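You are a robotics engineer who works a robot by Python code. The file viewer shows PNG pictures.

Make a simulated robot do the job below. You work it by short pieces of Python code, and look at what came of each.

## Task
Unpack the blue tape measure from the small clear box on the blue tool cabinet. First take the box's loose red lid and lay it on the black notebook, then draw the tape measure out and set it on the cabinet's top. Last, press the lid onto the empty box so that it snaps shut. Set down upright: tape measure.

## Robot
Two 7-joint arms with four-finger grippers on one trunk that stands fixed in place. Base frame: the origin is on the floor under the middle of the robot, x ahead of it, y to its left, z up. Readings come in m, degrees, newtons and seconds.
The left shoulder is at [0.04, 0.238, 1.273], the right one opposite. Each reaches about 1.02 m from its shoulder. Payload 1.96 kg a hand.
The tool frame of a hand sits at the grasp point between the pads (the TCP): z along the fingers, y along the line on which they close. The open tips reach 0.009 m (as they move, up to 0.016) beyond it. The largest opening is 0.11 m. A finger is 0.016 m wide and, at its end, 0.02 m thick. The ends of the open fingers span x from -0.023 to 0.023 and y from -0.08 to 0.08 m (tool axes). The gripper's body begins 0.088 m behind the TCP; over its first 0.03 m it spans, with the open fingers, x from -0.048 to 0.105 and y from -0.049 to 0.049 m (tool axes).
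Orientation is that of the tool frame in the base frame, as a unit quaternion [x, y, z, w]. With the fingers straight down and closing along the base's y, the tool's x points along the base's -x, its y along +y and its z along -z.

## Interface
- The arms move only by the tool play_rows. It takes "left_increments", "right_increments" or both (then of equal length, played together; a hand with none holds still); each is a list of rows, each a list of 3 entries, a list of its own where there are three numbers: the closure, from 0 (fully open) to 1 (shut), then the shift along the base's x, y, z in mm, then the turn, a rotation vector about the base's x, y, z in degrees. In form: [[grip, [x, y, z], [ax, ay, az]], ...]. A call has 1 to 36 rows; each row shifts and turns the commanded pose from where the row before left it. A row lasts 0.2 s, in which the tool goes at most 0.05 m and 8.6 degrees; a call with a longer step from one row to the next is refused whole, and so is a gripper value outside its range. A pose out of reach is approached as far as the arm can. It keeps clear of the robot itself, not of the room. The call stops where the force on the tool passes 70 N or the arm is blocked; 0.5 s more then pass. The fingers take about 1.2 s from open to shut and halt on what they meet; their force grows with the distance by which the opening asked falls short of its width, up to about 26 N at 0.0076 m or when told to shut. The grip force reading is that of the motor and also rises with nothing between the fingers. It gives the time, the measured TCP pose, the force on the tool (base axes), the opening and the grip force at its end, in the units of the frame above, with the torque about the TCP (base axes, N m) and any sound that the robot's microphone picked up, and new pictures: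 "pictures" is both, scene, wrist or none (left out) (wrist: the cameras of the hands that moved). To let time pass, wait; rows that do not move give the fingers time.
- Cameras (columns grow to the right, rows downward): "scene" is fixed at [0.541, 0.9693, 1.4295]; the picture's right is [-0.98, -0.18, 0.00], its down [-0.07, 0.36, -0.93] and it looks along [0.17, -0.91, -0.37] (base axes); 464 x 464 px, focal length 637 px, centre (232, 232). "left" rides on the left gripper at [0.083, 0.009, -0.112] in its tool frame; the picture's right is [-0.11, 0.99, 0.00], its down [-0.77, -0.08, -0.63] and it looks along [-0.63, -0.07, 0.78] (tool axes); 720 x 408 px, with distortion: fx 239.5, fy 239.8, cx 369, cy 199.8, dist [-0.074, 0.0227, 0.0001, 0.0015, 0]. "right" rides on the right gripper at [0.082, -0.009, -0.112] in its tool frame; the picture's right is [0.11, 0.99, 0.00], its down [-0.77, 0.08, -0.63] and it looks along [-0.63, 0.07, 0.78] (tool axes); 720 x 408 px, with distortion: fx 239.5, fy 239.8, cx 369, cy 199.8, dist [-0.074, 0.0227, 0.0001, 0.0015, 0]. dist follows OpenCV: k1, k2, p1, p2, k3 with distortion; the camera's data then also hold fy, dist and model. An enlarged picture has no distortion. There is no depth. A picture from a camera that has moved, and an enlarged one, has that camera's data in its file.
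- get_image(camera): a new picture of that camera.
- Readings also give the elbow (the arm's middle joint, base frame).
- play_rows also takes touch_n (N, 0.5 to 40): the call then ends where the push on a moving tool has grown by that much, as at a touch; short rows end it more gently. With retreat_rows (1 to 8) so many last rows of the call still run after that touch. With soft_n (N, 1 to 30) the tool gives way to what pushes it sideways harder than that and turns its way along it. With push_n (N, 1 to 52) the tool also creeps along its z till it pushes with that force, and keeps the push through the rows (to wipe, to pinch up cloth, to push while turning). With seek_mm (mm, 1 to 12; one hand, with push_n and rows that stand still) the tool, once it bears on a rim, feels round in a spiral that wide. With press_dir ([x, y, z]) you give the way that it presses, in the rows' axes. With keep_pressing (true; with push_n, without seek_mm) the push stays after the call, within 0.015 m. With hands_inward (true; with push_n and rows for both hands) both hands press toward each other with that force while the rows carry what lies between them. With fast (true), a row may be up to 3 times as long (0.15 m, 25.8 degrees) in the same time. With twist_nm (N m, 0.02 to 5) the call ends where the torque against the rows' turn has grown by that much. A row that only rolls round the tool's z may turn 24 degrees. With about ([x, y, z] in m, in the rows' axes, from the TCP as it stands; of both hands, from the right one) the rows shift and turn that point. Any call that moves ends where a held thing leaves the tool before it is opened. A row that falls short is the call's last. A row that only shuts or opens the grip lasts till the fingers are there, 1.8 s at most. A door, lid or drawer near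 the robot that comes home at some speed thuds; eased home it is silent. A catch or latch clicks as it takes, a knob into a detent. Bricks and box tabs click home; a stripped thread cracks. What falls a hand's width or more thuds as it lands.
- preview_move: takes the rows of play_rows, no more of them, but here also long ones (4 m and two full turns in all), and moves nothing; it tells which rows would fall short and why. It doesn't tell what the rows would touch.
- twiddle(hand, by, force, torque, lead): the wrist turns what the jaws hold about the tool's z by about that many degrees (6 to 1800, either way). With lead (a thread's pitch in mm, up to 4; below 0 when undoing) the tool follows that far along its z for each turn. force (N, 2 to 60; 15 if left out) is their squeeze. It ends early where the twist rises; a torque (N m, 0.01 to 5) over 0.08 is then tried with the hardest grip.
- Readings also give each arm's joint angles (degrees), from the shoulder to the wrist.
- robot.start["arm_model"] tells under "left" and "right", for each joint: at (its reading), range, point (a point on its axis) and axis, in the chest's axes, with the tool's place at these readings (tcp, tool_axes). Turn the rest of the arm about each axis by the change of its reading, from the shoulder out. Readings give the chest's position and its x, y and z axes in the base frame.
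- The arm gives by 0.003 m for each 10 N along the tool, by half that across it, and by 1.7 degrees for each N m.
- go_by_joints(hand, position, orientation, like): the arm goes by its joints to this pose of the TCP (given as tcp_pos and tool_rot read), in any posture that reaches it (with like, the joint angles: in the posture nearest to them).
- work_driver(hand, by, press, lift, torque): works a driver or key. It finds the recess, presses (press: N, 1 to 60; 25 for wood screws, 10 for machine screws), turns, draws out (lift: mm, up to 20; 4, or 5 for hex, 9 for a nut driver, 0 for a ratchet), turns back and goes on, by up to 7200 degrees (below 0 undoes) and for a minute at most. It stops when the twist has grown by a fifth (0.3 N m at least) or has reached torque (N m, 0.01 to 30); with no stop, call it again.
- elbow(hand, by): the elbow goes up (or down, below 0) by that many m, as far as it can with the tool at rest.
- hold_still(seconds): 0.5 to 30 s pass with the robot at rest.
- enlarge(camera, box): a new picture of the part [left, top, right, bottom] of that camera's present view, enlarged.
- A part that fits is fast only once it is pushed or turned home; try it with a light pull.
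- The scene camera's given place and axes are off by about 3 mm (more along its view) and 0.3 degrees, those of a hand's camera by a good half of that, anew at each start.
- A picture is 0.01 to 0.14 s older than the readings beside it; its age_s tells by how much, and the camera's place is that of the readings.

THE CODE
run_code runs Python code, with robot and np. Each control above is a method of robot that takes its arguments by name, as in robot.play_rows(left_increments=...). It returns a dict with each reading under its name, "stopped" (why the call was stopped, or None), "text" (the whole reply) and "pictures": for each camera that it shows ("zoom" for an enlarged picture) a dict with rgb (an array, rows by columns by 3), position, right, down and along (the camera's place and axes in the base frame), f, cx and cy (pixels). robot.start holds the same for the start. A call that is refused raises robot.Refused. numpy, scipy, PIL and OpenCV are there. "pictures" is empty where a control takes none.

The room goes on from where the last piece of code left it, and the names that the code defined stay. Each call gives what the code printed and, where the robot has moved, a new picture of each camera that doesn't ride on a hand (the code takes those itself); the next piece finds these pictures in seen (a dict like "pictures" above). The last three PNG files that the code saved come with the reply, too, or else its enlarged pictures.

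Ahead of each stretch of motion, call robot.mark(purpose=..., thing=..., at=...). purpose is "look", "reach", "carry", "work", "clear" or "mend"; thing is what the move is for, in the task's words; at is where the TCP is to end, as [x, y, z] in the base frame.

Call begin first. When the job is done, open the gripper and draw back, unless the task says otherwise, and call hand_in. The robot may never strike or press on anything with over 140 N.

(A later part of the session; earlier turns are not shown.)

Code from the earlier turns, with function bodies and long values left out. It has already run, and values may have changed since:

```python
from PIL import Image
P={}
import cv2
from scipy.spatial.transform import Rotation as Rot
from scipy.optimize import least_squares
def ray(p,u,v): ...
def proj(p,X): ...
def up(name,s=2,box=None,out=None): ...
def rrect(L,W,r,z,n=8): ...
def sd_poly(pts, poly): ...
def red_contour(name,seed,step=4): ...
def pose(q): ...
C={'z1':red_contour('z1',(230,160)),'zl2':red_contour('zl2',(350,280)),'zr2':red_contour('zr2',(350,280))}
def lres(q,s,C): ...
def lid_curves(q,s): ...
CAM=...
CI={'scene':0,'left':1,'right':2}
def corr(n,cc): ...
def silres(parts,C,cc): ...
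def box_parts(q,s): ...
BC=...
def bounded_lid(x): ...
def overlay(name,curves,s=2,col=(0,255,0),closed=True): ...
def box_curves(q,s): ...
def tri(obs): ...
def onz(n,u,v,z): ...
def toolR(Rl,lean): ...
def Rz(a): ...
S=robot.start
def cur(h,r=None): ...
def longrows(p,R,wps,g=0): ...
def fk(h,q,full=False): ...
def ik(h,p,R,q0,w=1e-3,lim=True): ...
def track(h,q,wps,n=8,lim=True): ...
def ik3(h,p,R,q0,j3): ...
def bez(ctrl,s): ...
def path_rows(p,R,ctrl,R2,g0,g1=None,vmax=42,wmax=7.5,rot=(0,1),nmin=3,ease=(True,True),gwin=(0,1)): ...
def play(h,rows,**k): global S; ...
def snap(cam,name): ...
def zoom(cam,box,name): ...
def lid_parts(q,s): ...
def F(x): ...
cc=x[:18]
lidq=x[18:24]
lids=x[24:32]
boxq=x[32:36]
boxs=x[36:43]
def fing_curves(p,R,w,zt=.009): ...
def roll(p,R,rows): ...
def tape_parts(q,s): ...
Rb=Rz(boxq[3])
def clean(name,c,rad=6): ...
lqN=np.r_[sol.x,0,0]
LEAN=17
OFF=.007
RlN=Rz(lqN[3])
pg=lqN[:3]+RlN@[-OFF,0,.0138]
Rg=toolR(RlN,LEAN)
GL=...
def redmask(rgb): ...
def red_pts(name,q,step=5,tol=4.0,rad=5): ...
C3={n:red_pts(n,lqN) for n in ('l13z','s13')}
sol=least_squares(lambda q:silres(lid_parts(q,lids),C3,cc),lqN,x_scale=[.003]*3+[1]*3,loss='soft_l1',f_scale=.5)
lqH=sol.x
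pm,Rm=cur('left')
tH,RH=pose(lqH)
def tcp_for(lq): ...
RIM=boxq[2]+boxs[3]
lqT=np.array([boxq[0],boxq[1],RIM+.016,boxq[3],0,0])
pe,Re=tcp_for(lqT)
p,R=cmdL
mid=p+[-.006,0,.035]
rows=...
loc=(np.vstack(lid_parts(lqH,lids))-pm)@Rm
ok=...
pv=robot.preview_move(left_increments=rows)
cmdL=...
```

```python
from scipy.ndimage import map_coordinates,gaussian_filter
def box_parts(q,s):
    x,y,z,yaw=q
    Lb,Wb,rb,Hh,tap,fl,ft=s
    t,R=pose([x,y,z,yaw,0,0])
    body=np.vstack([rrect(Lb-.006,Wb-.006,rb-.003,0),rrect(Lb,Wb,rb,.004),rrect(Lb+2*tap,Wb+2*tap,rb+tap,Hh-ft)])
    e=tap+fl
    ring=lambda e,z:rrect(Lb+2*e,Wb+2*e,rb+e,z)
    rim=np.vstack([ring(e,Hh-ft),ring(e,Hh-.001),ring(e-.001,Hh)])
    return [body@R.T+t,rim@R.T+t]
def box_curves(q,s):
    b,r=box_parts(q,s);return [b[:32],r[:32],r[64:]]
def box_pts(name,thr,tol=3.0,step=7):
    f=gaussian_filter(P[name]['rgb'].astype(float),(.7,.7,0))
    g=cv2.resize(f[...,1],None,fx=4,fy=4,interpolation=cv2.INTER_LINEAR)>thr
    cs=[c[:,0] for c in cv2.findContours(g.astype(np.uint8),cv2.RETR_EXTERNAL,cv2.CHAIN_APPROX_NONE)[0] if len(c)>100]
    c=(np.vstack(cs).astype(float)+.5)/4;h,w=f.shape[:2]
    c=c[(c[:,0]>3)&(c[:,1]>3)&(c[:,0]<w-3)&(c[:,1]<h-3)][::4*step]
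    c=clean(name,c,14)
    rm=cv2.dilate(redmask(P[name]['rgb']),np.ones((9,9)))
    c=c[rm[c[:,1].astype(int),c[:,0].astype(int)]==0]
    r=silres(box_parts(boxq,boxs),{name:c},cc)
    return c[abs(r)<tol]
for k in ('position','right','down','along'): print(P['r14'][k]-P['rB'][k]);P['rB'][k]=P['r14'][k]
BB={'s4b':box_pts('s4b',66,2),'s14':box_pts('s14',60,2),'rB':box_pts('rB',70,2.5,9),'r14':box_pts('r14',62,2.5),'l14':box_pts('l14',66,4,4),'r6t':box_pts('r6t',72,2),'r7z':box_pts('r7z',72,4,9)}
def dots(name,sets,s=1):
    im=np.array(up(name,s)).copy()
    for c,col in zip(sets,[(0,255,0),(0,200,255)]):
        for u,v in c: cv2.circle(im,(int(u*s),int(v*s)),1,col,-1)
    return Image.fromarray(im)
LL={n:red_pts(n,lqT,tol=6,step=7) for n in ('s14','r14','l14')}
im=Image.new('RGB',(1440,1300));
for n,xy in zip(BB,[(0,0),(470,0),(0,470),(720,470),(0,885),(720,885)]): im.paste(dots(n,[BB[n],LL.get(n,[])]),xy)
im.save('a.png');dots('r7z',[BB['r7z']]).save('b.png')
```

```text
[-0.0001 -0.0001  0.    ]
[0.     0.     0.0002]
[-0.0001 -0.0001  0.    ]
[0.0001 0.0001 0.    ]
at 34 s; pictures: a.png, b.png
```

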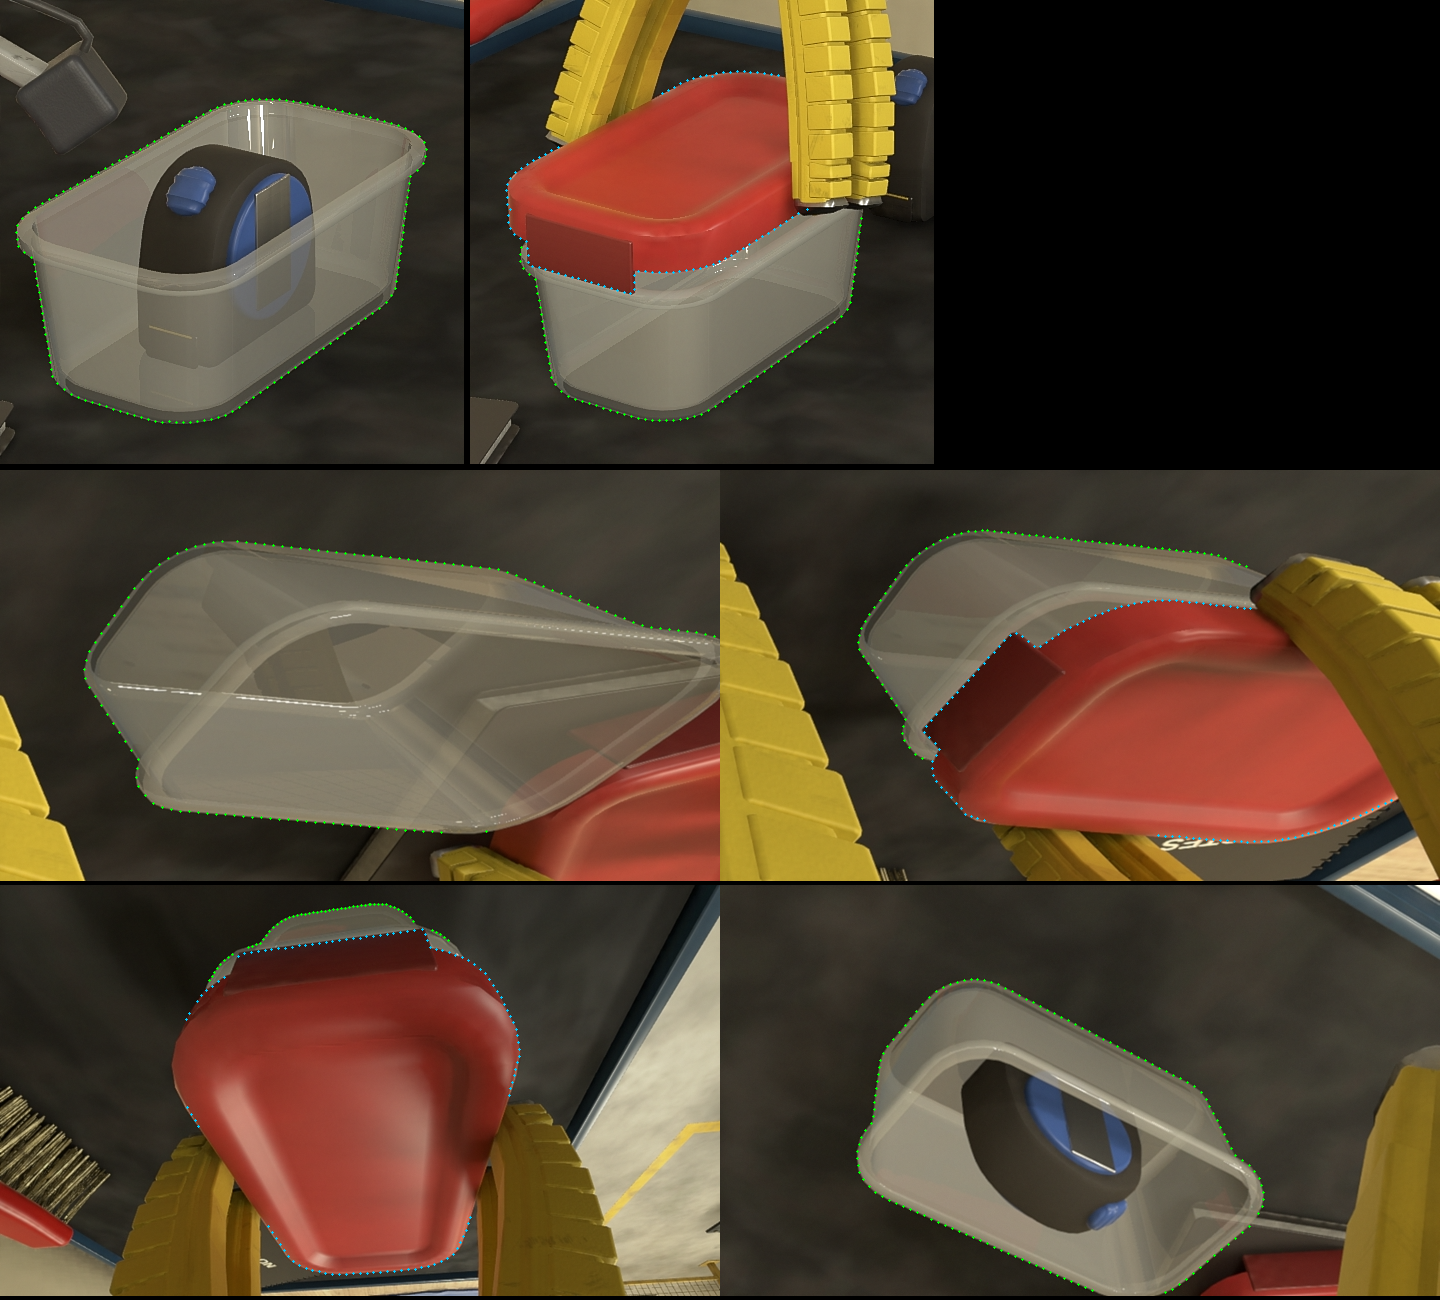

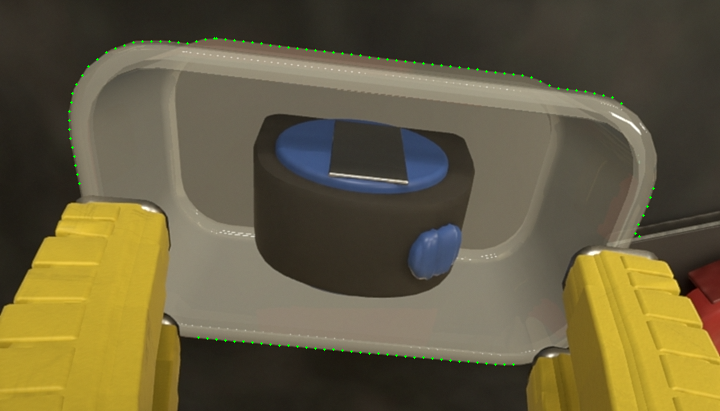

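```python
import time
cc_old=cc.copy()
for n,g in {'r7z':'R7','rB':'R14','r14':'R14','l14':'L14','l1z':'L1','l12z':'L12'}.items(): CAM[n]=g
CI.update({'R7':3,'R14':4,'L14':5,'L1':6,'L12':7})
cc0=np.r_[cc[:18],cc[12:18],cc[12:18],cc[6:12],cc[6:12],cc[6:12]]
csig=np.array([.002,.002,.004,.25,.25,.25]+[.0018,.0018,.0025,.22,.22,.22]*7)
cc=cc0
def lid_parts(q,s):
    L,W,r,H,hb,wf,hf,tf=s[:8]
    tpr=s[8] if len(s)>8 else 0
    t,R=pose(q)
    body=np.vstack([rrect(L,W,r,0),rrect(L-2*tpr,W-2*tpr,r-tpr,H),rrect(L-.007,W-.007,r-.0035,H+hb)])
    out=[body]
    for sg in (1,-1):
        out.append(np.array([[sg*(L/2+dx),y,z] for dx in (tf-.002,tf) for y in (-wf/2,wf/2) for z in (-hf,H-.002)]))
    return [x@R.T+t for x in out]
C0={n:C[n][::2] for n in ('z1','zl2','zr2','l1z')}
CN={n:red_pts(n,lqN,tol=1.5,step=8) for n in ('l12z','s12n')}
NC=48
def unpack(x): return x[:NC],x[NC:NC+9],x[NC+9:NC+13],x[NC+13:NC+20],x[NC+20:NC+26],x[NC+26:NC+32],x[NC+32:NC+36]
cache={}
def memo(tag,fn,*args):
    k=(tag,)+tuple(a.tobytes() for a in args)
    if k not in cache: cache[k]=fn()
    return cache[k]
def F(x):
    cc,ls,bq,bs,l0,l1,ln=unpack(x);res=[]
    for tag,sets,fn,q,s in [('a',C0,lid_parts,l0,ls),('b',LL,lid_parts,l1,ls),('c',CN,lid_parts,np.r_[ln,0,0],ls),('d',{**BB,'zl2':BC['zl2']},box_parts,bq,bs)]:
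        for n,c in sets.items():
            res.append(memo(tag+n,lambda:silres(fn(q,s),{n:c},cc)*1.5,q,s,cc[6*CI[CAM[n]]:][:6]))
    return np.concatenate(res+[cc/csig,[(ls[4]-.002)/.001,(ls[7]-.0015)/.001,(bs[6]-.004)/.001]])
x0=np.r_[cc0,lids[:8],0,boxq,boxs,lidq,lqT+[0,.002,-.002,0,0,0],lqN[:4]]
xs=np.r_[csig,[.003]*9,[.003]*3,1,[.003]*7,([.003]*3+[1]*3)*2,[.003]*3,1]
t0=time.time()
sol=least_squares(F,x0,x_scale=xs,loss='soft_l1',f_scale=1,max_nfev=25);cache.clear()
cc,lids,boxq,boxs,lidq,lq1,_=unpack(sol.x)
print(time.time()-t0,cc.reshape(-1,6),lids,boxq,boxs,lidq,lq1,np.sqrt(np.mean(sol.fun**2)),sep='\n')
Rb=Rz(boxq[3]);RIM=boxq[2]+boxs[3]
print('rel',(lq1[:3]-[boxq[0],boxq[1],RIM])@Rb,lq1[3]-boxq[3],lq1[4:],'rim size',boxs[:2]+2*(boxs[4]+boxs[5]))
for n,o in zip(['s14','r14','l14'],'abc'): overlay(n,lid_curves(lq1,lids)+box_curves(boxq,boxs)).save(o+'.png')
```

```text
4.209624767303467
[[ 0.      0.0006  0.0025 -0.1185 -0.3358  0.1599]
 [-0.0003 -0.0002 -0.0003  0.0016 -0.0383 -0.1093]
 [ 0.0005  0.0003  0.0035  0.0395  0.0285 -0.1332]
 [-0.0004 -0.0007  0.0005 -0.3382 -0.1391 -0.2826]
 [-0.     -0.0021  0.0034 -0.3678  0.2174 -0.0776]
 [-0.0002  0.0026 -0.0021  0.098  -0.2493  0.1555]
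 [ 0.0002  0.0007 -0.0021 -0.1011 -0.1653  0.0669]
 [ 0.0002  0.0007 -0.0006  0.1293 -0.3284 -0.0188]]
[0.1687 0.0973 0.029  0.0158 0.0021 0.0493 0.0093 0.0004 0.0001]
[ 0.7342  0.0254  0.9613 67.8587]
[0.1441 0.0724 0.0204 0.0594 0.0054 0.0047 0.003 ]
[ 0.7448  0.0323  1.0226 69.4573  7.7689  7.2476]
[ 0.7338  0.0285  1.0348 67.3145  0.4521  0.0351]
0.4839365439834377
rel [0.0027 0.0015 0.0141] -0.5441554767230343 [0.4521 0.0351] rim size [0.1643 0.0926]
at 34 s; pictures: a.png, b.png, c.png
```

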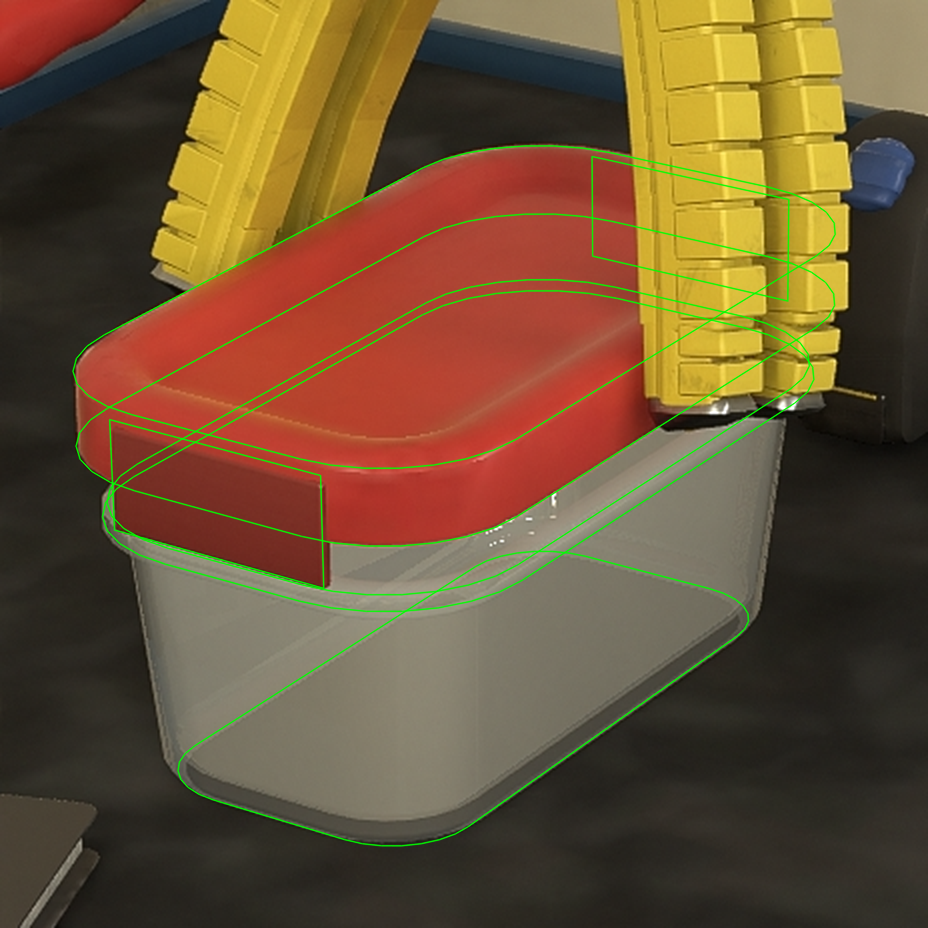

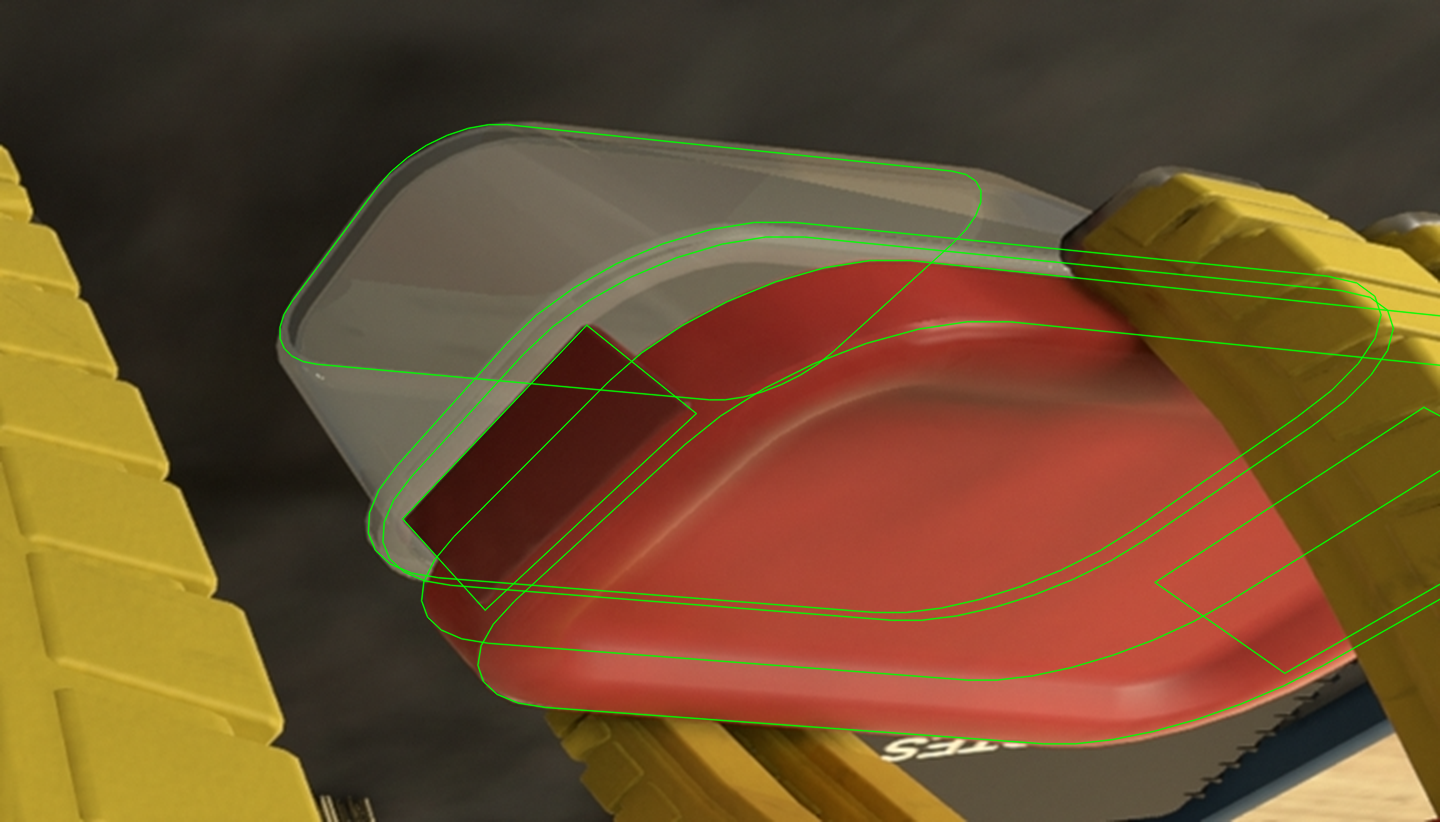

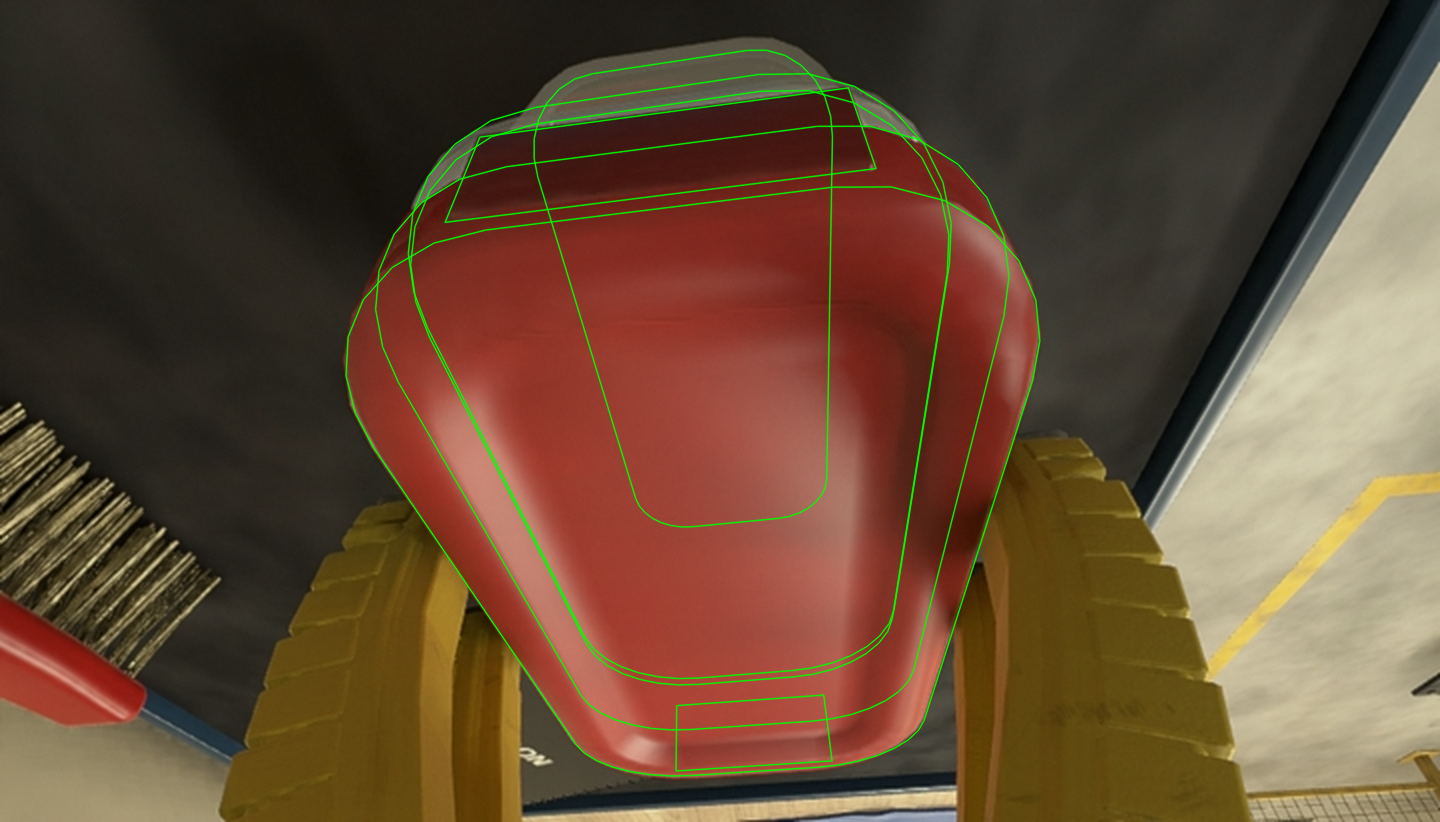

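```python
def corr_rows(lq,dz,n=2,k=1.0):
    t,Rl=pose(lq);pm,Rm=cur('left')
    D=Rb@Rl.T
    tgt=np.array([boxq[0],boxq[1],lq[2]+dz])
    d=(tgt+D@(pm-t)-pm)*1000;w=Rot.from_matrix(D).as_rotvec(degrees=True)
    d[:2]*=k;w*=k
    return [[GL,[float(v) for v in d/n],[float(v) for v in w/n]] for _ in range(n)]
def measure(tag,lq,show=True):
    names=[]
    for cam,box,g in [('scene',[166,192,281,307],'scene'),('right',[520,140,720,280],'R14'),('left',[150,0,590,270],'L14')]:
        n=cam[0]+tag;zoom(cam,box,n);CAM[n]=g;names.append(n)
    for k in ('position','right','down','along'): P[names[1]][k]=P['r14'][k]
    L={n:red_pts(n,lq,tol=4,step=6) for n in names}
    B={names[0]:box_pts(names[0],60,3.5),names[1]:box_pts(names[1],62,3.5),names[2]:box_pts(names[2],66,3.5,4)}
    i=6*CI['L14']
    def mk(x):
        c=cc.copy();c[i:i+6]+=x[10:];return c
    def f(x):
        c=mk(x)
        return np.r_[silres(lid_parts(x[:6],lids),L,c)*1.5,silres(box_parts(x[6:10],boxs),B,c)*1.5,x[10:]/([.0012]*3+[.15]*3)]
    s=least_squares(f,np.r_[lq,boxq,np.zeros(6)],x_scale=[.003]*3+[1]*3+[.003]*3+[1]+[.001]*3+[.15]*3,loss='soft_l1',f_scale=1,max_nfev=30)
    l,b=s.x[:6],s.x[6:10]
    print('rel mm',(l[:3]-[b[0],b[1],b[2]+boxs[3]])@Rb*1000,'ang',round(l[3]-b[3],2),l[4:],'box moved',(b[:3]-boxq[:3])@Rb*1000,round(b[3]-boxq[3],2),'rms',np.sqrt(np.mean(s.fun**2)))
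    if show:
        for n,o in zip(names,'abc'): up(n,2,out=o+'.png')
    return l,b
rows=corr_rows(lq1,-.003);print(rows)
play('left',rows)
lq2,b2=measure('15',np.array([boxq[0],boxq[1],lq1[2]-.003,boxq[3],0,0]))
```

```text
[[0.24, [0.2260413671468231, -1.5832087638954295, -1.5423194388093364], [0.20226979901012626, -0.10240961650296104, 0.2721455563768017]], [0.24, [0.2260413671468231, -1.5832087638954295, -1.5423194388093364], [0.20226979901012626, -0.10240961650296104, 0.2721455563768017]]]
time: 34.7
left_tcp_pos: [0.7297, 0.0146, 1.0425]
left_tool_rot: [-0.553, 0.821, 0.077, 0.121]
left_force: [-0.9, 0.5, 0.5]
left_ft_torque: [0.02, -0.05, 0.02]
left_gripper_width: 0.0993
left_finger_force: 23.2
left_joint angles: [93.9, 1.5, -100.8, 57.6, -131.6, 112.3, -93.0]
left_elbow: [0.4849, 0.218, 1.297]
left joints allow a turn about the tool's z of: [80.0, -280.0]
rel mm [-0.7328  0.0921 11.2505] ang -0.35 [-0.1088  0.0444] box moved [ 0.1336  0.0302 -0.0264] 0.04 rms 0.4615341962782167
at 35 s; pictures: scene, a.png, b.png, c.png
```

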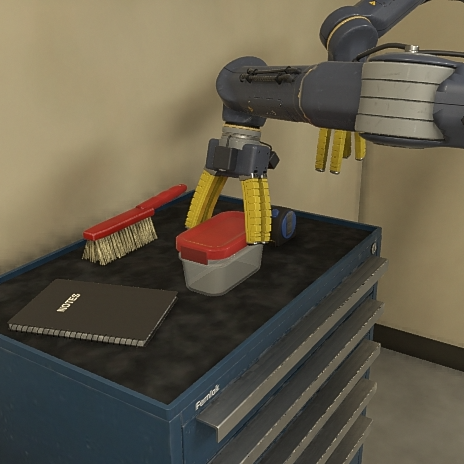

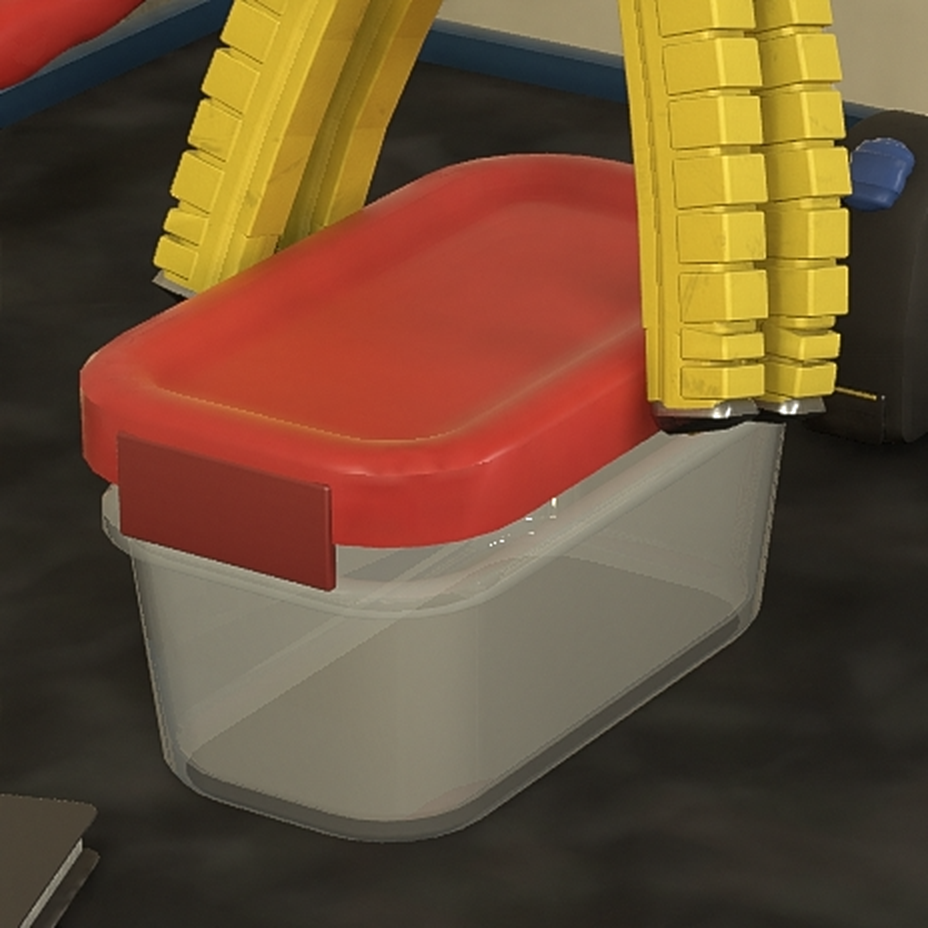

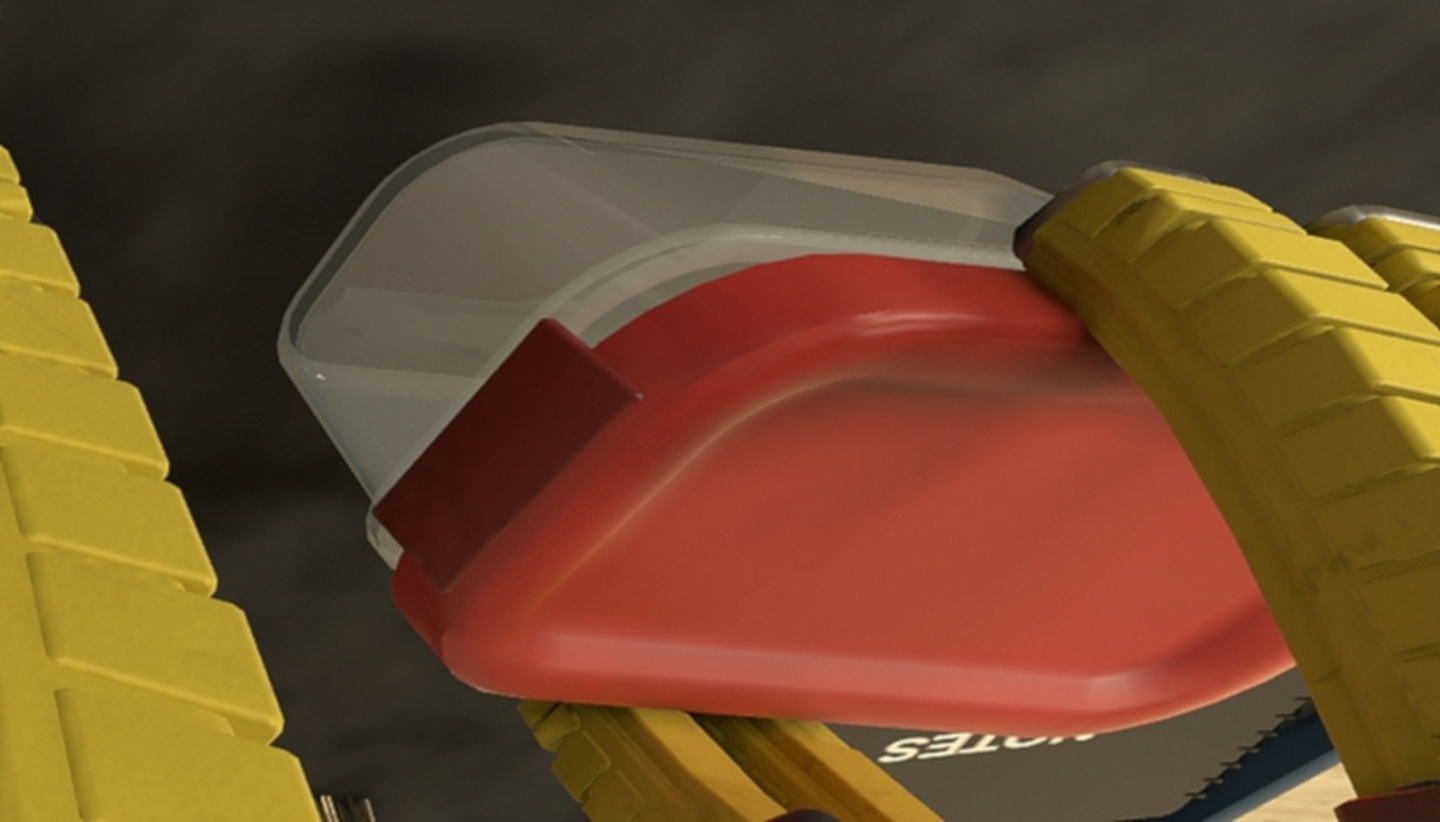

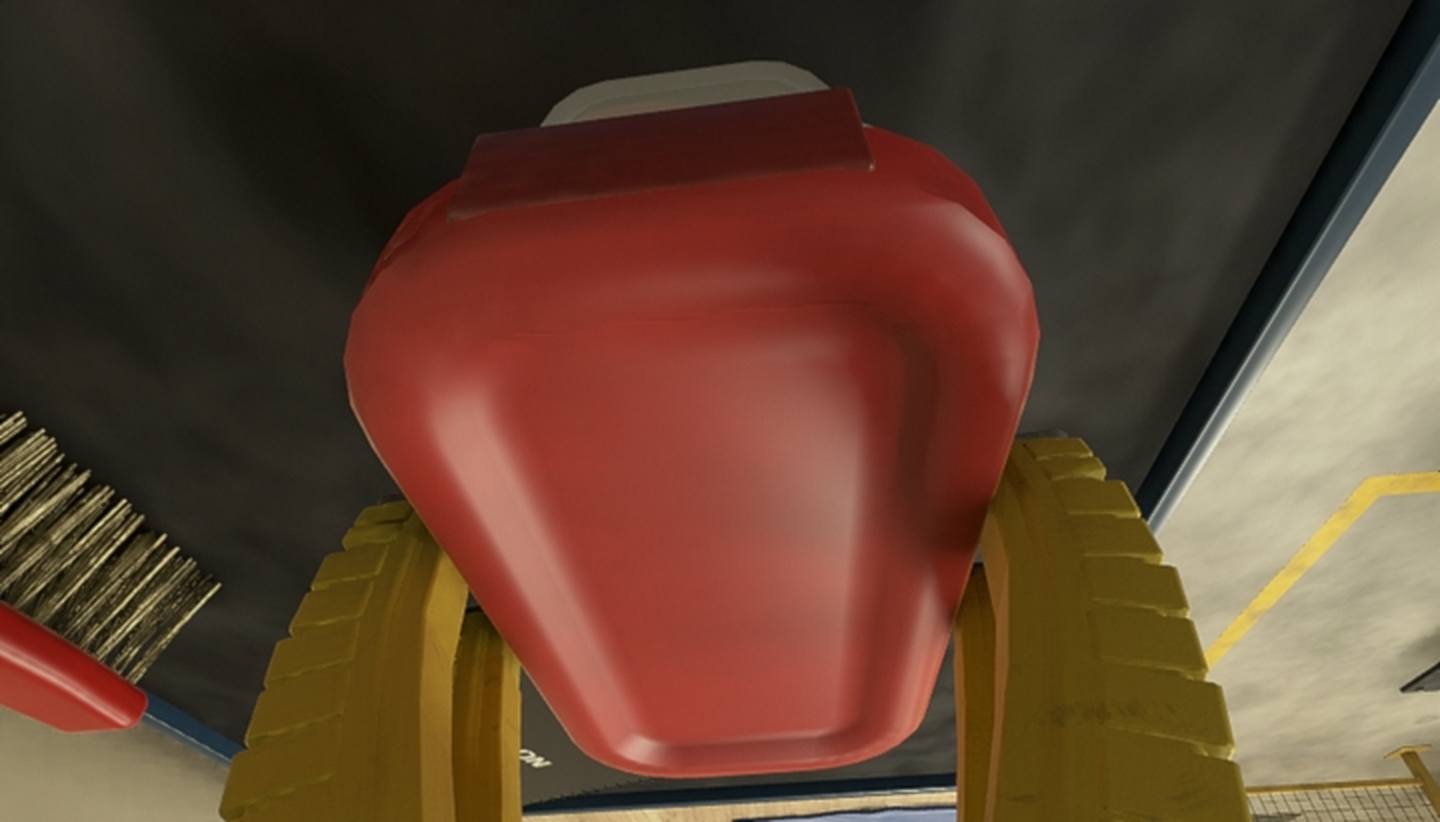

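```python
rows=corr_rows(lq2,-.001,n=1)+[[GL,[0,0,-2.5],[0,0,0]]]*11
print(rows[0])
z0=cur('left')[0][2]
play('left',rows,touch_n=5)
lq3,b3=measure('16',np.array([boxq[0],boxq[1],lq2[2]+cur('left')[0][2]-z0,boxq[3],0,0]))
```

```text
[0.24, [0.3960829236927532, 0.5077108537534896, -0.9788592300767895], [-0.11751573299011855, 0.00017501615914865146, 0.3167949398938527]]
time: 36.7
left_tcp_pos: [0.7313, 0.0149, 1.0314]
left_tool_rot: [-0.557, 0.818, 0.078, 0.119]
left_force: [0.0, -1.0, 1.5]
left_ft_torque: [0.01, 0.12, 0.02]
left_gripper_width: 0.0993
left_finger_force: 23.0
left_joint angles: [93.0, 1.3, -101.0, 56.9, -131.6, 111.6, -92.4]
left_elbow: [0.4807, 0.2167, 1.2901]
left joints allow a turn about the tool's z of: [80.0, -280.0]
stopped in row 7 (left hand): the force on the tool changed by as much as was asked; the commanded pose now lies on the row's line, as far along as the tool got
rel mm [-0.2934 -0.4881  0.7079] ang 0.21 [-0.0955  0.0502] box moved [0.0299 0.1574 0.1073] 0.06 rms 0.42340232188289484
at 37 s; pictures: scene, a.png, b.png, c.png
```

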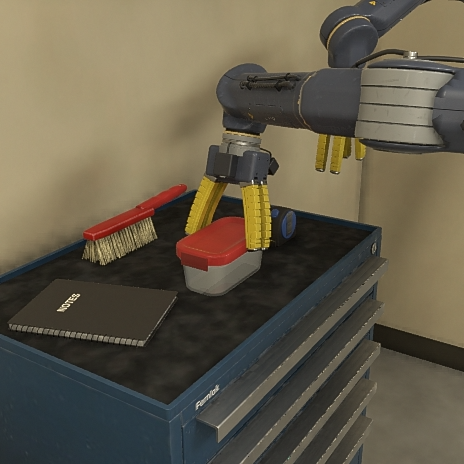

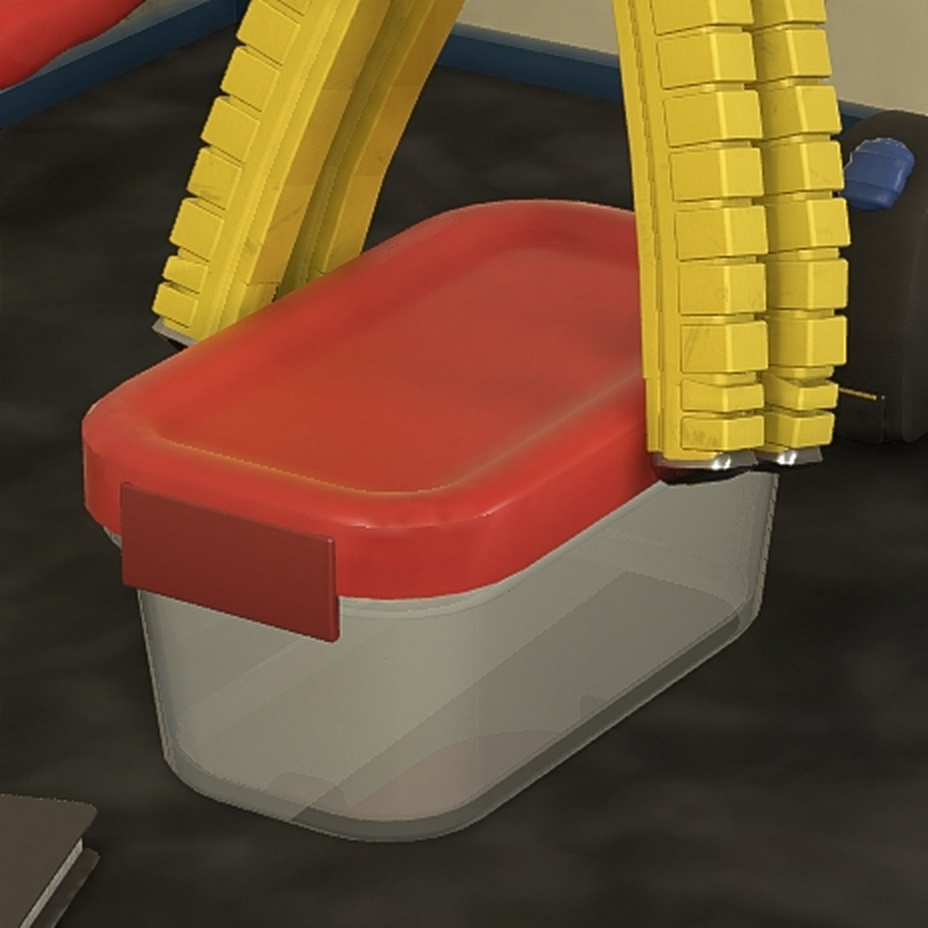

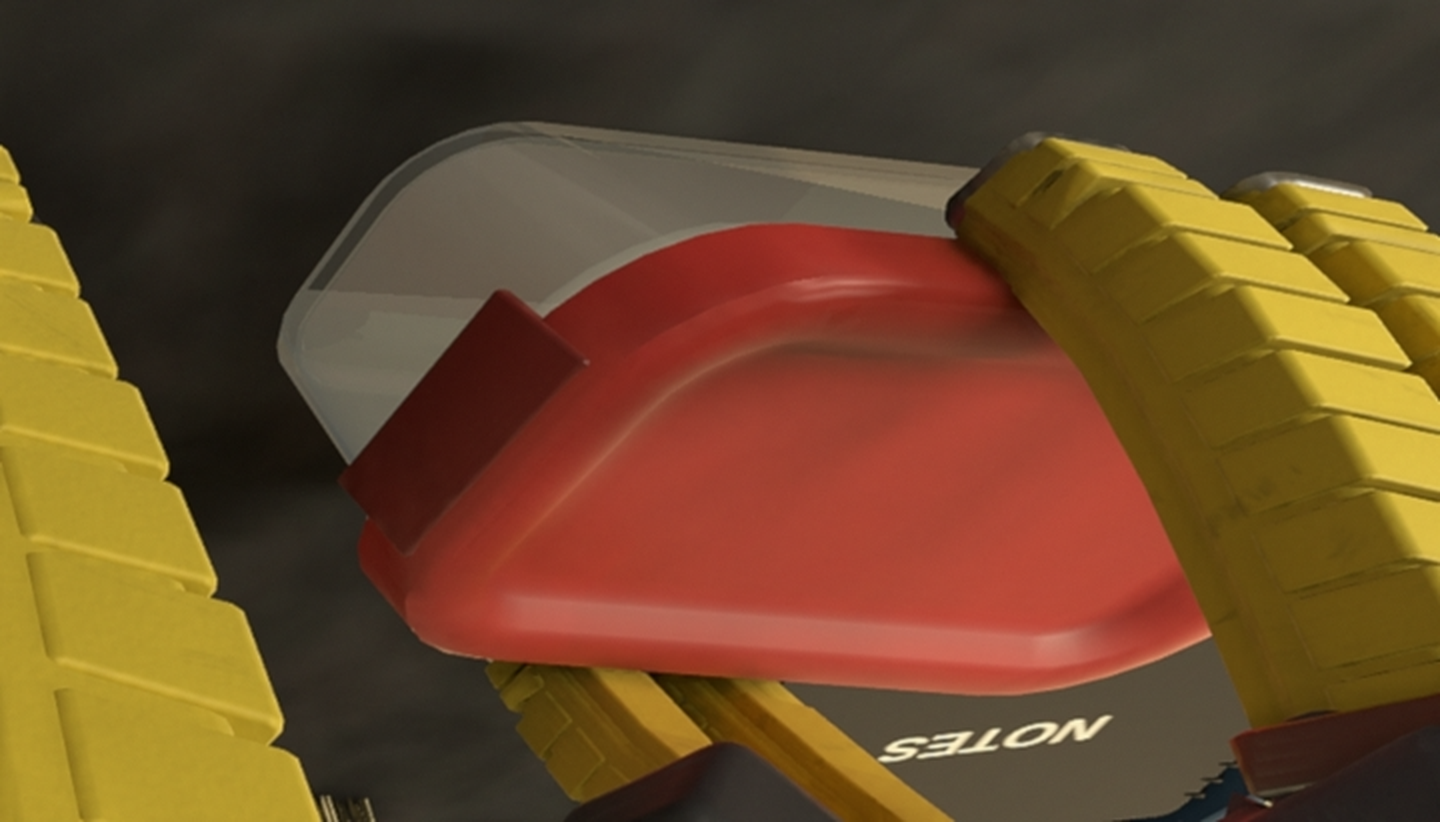

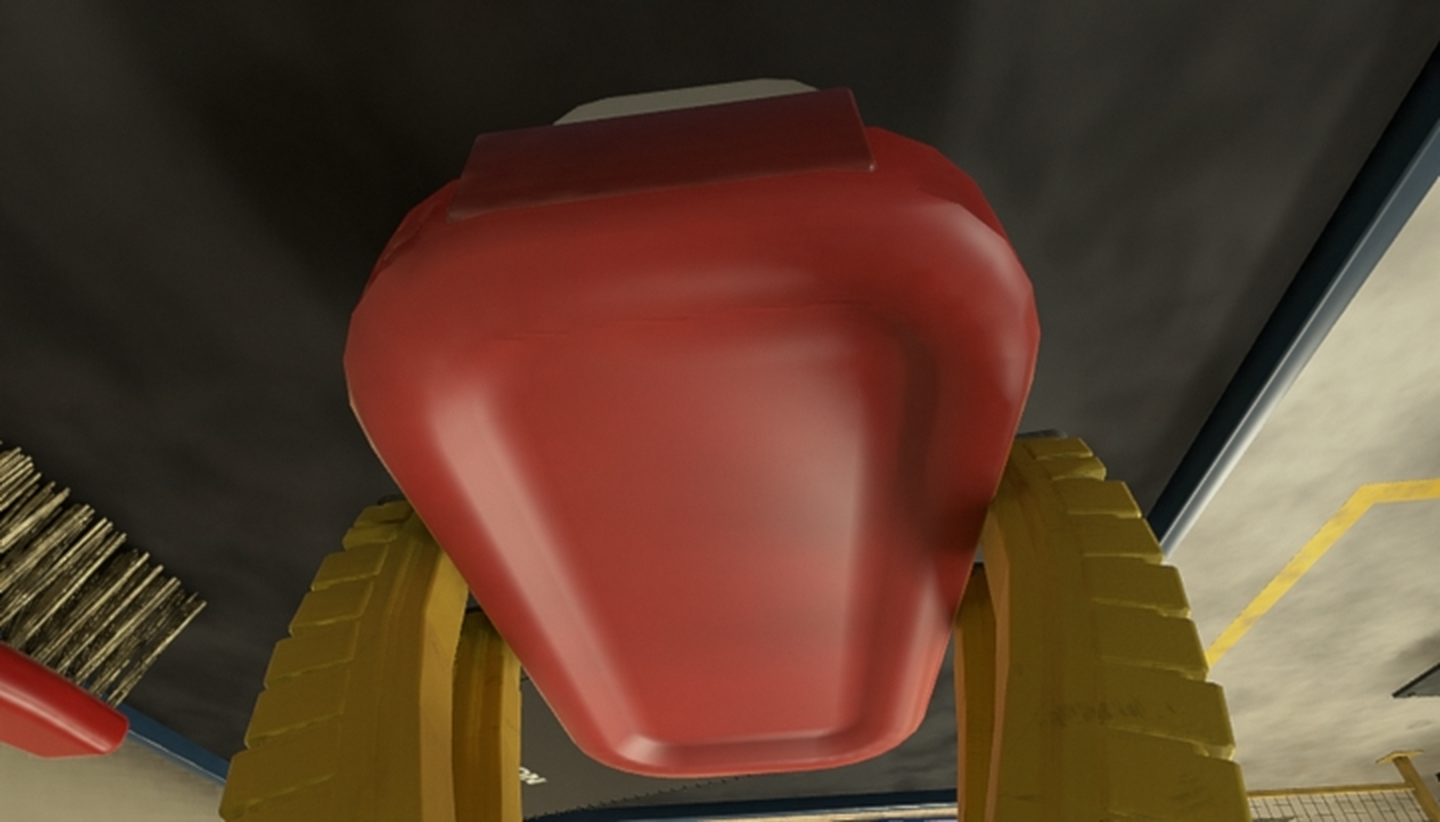

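```python
robot.mark(purpose='work',thing='red lid',at=[0.731,0.0155,1.019])
d=Rb@[.3,.55,0]
rows=[[GL,[float(d[0]),float(d[1]),0.0],[0,0,-.15]]]+[[GL,[0,0,-1.5],[0,0,0]]]*12
z0=cur('left')[0][2]
play('left',rows,touch_n=18)
lq4,b4=measure('17',np.array([boxq[0],boxq[1],lq3[2]+cur('left')[0][2]-z0,boxq[3],0,0]))
```

```text
time: 39.4
left_tcp_pos: [0.7306, 0.0154, 1.0214]
left_tool_rot: [-0.557, 0.818, 0.078, 0.119]
left_force: [-1.6, 2.6, 16.8]
left_ft_torque: [0.01, 0.23, 0.01]
left_gripper_width: 0.0998
left_finger_force: 22.1
left_joint angles: [92.2, 1.3, -101.2, 56.8, -131.7, 110.7, -91.8]
left_elbow: [0.4827, 0.2159, 1.2814]
left joints allow a turn about the tool's z of: [80.0, -270.0]
heard: snap
rel mm [ 0.2458 -0.072  -9.0162] ang 0.27 [-0.3607  0.0012] box moved [-0.1043 -0.1701 -0.0405] 0.19 rms 0.5903673458228066
at 39 s; pictures: scene, a.png, b.png, c.png
```

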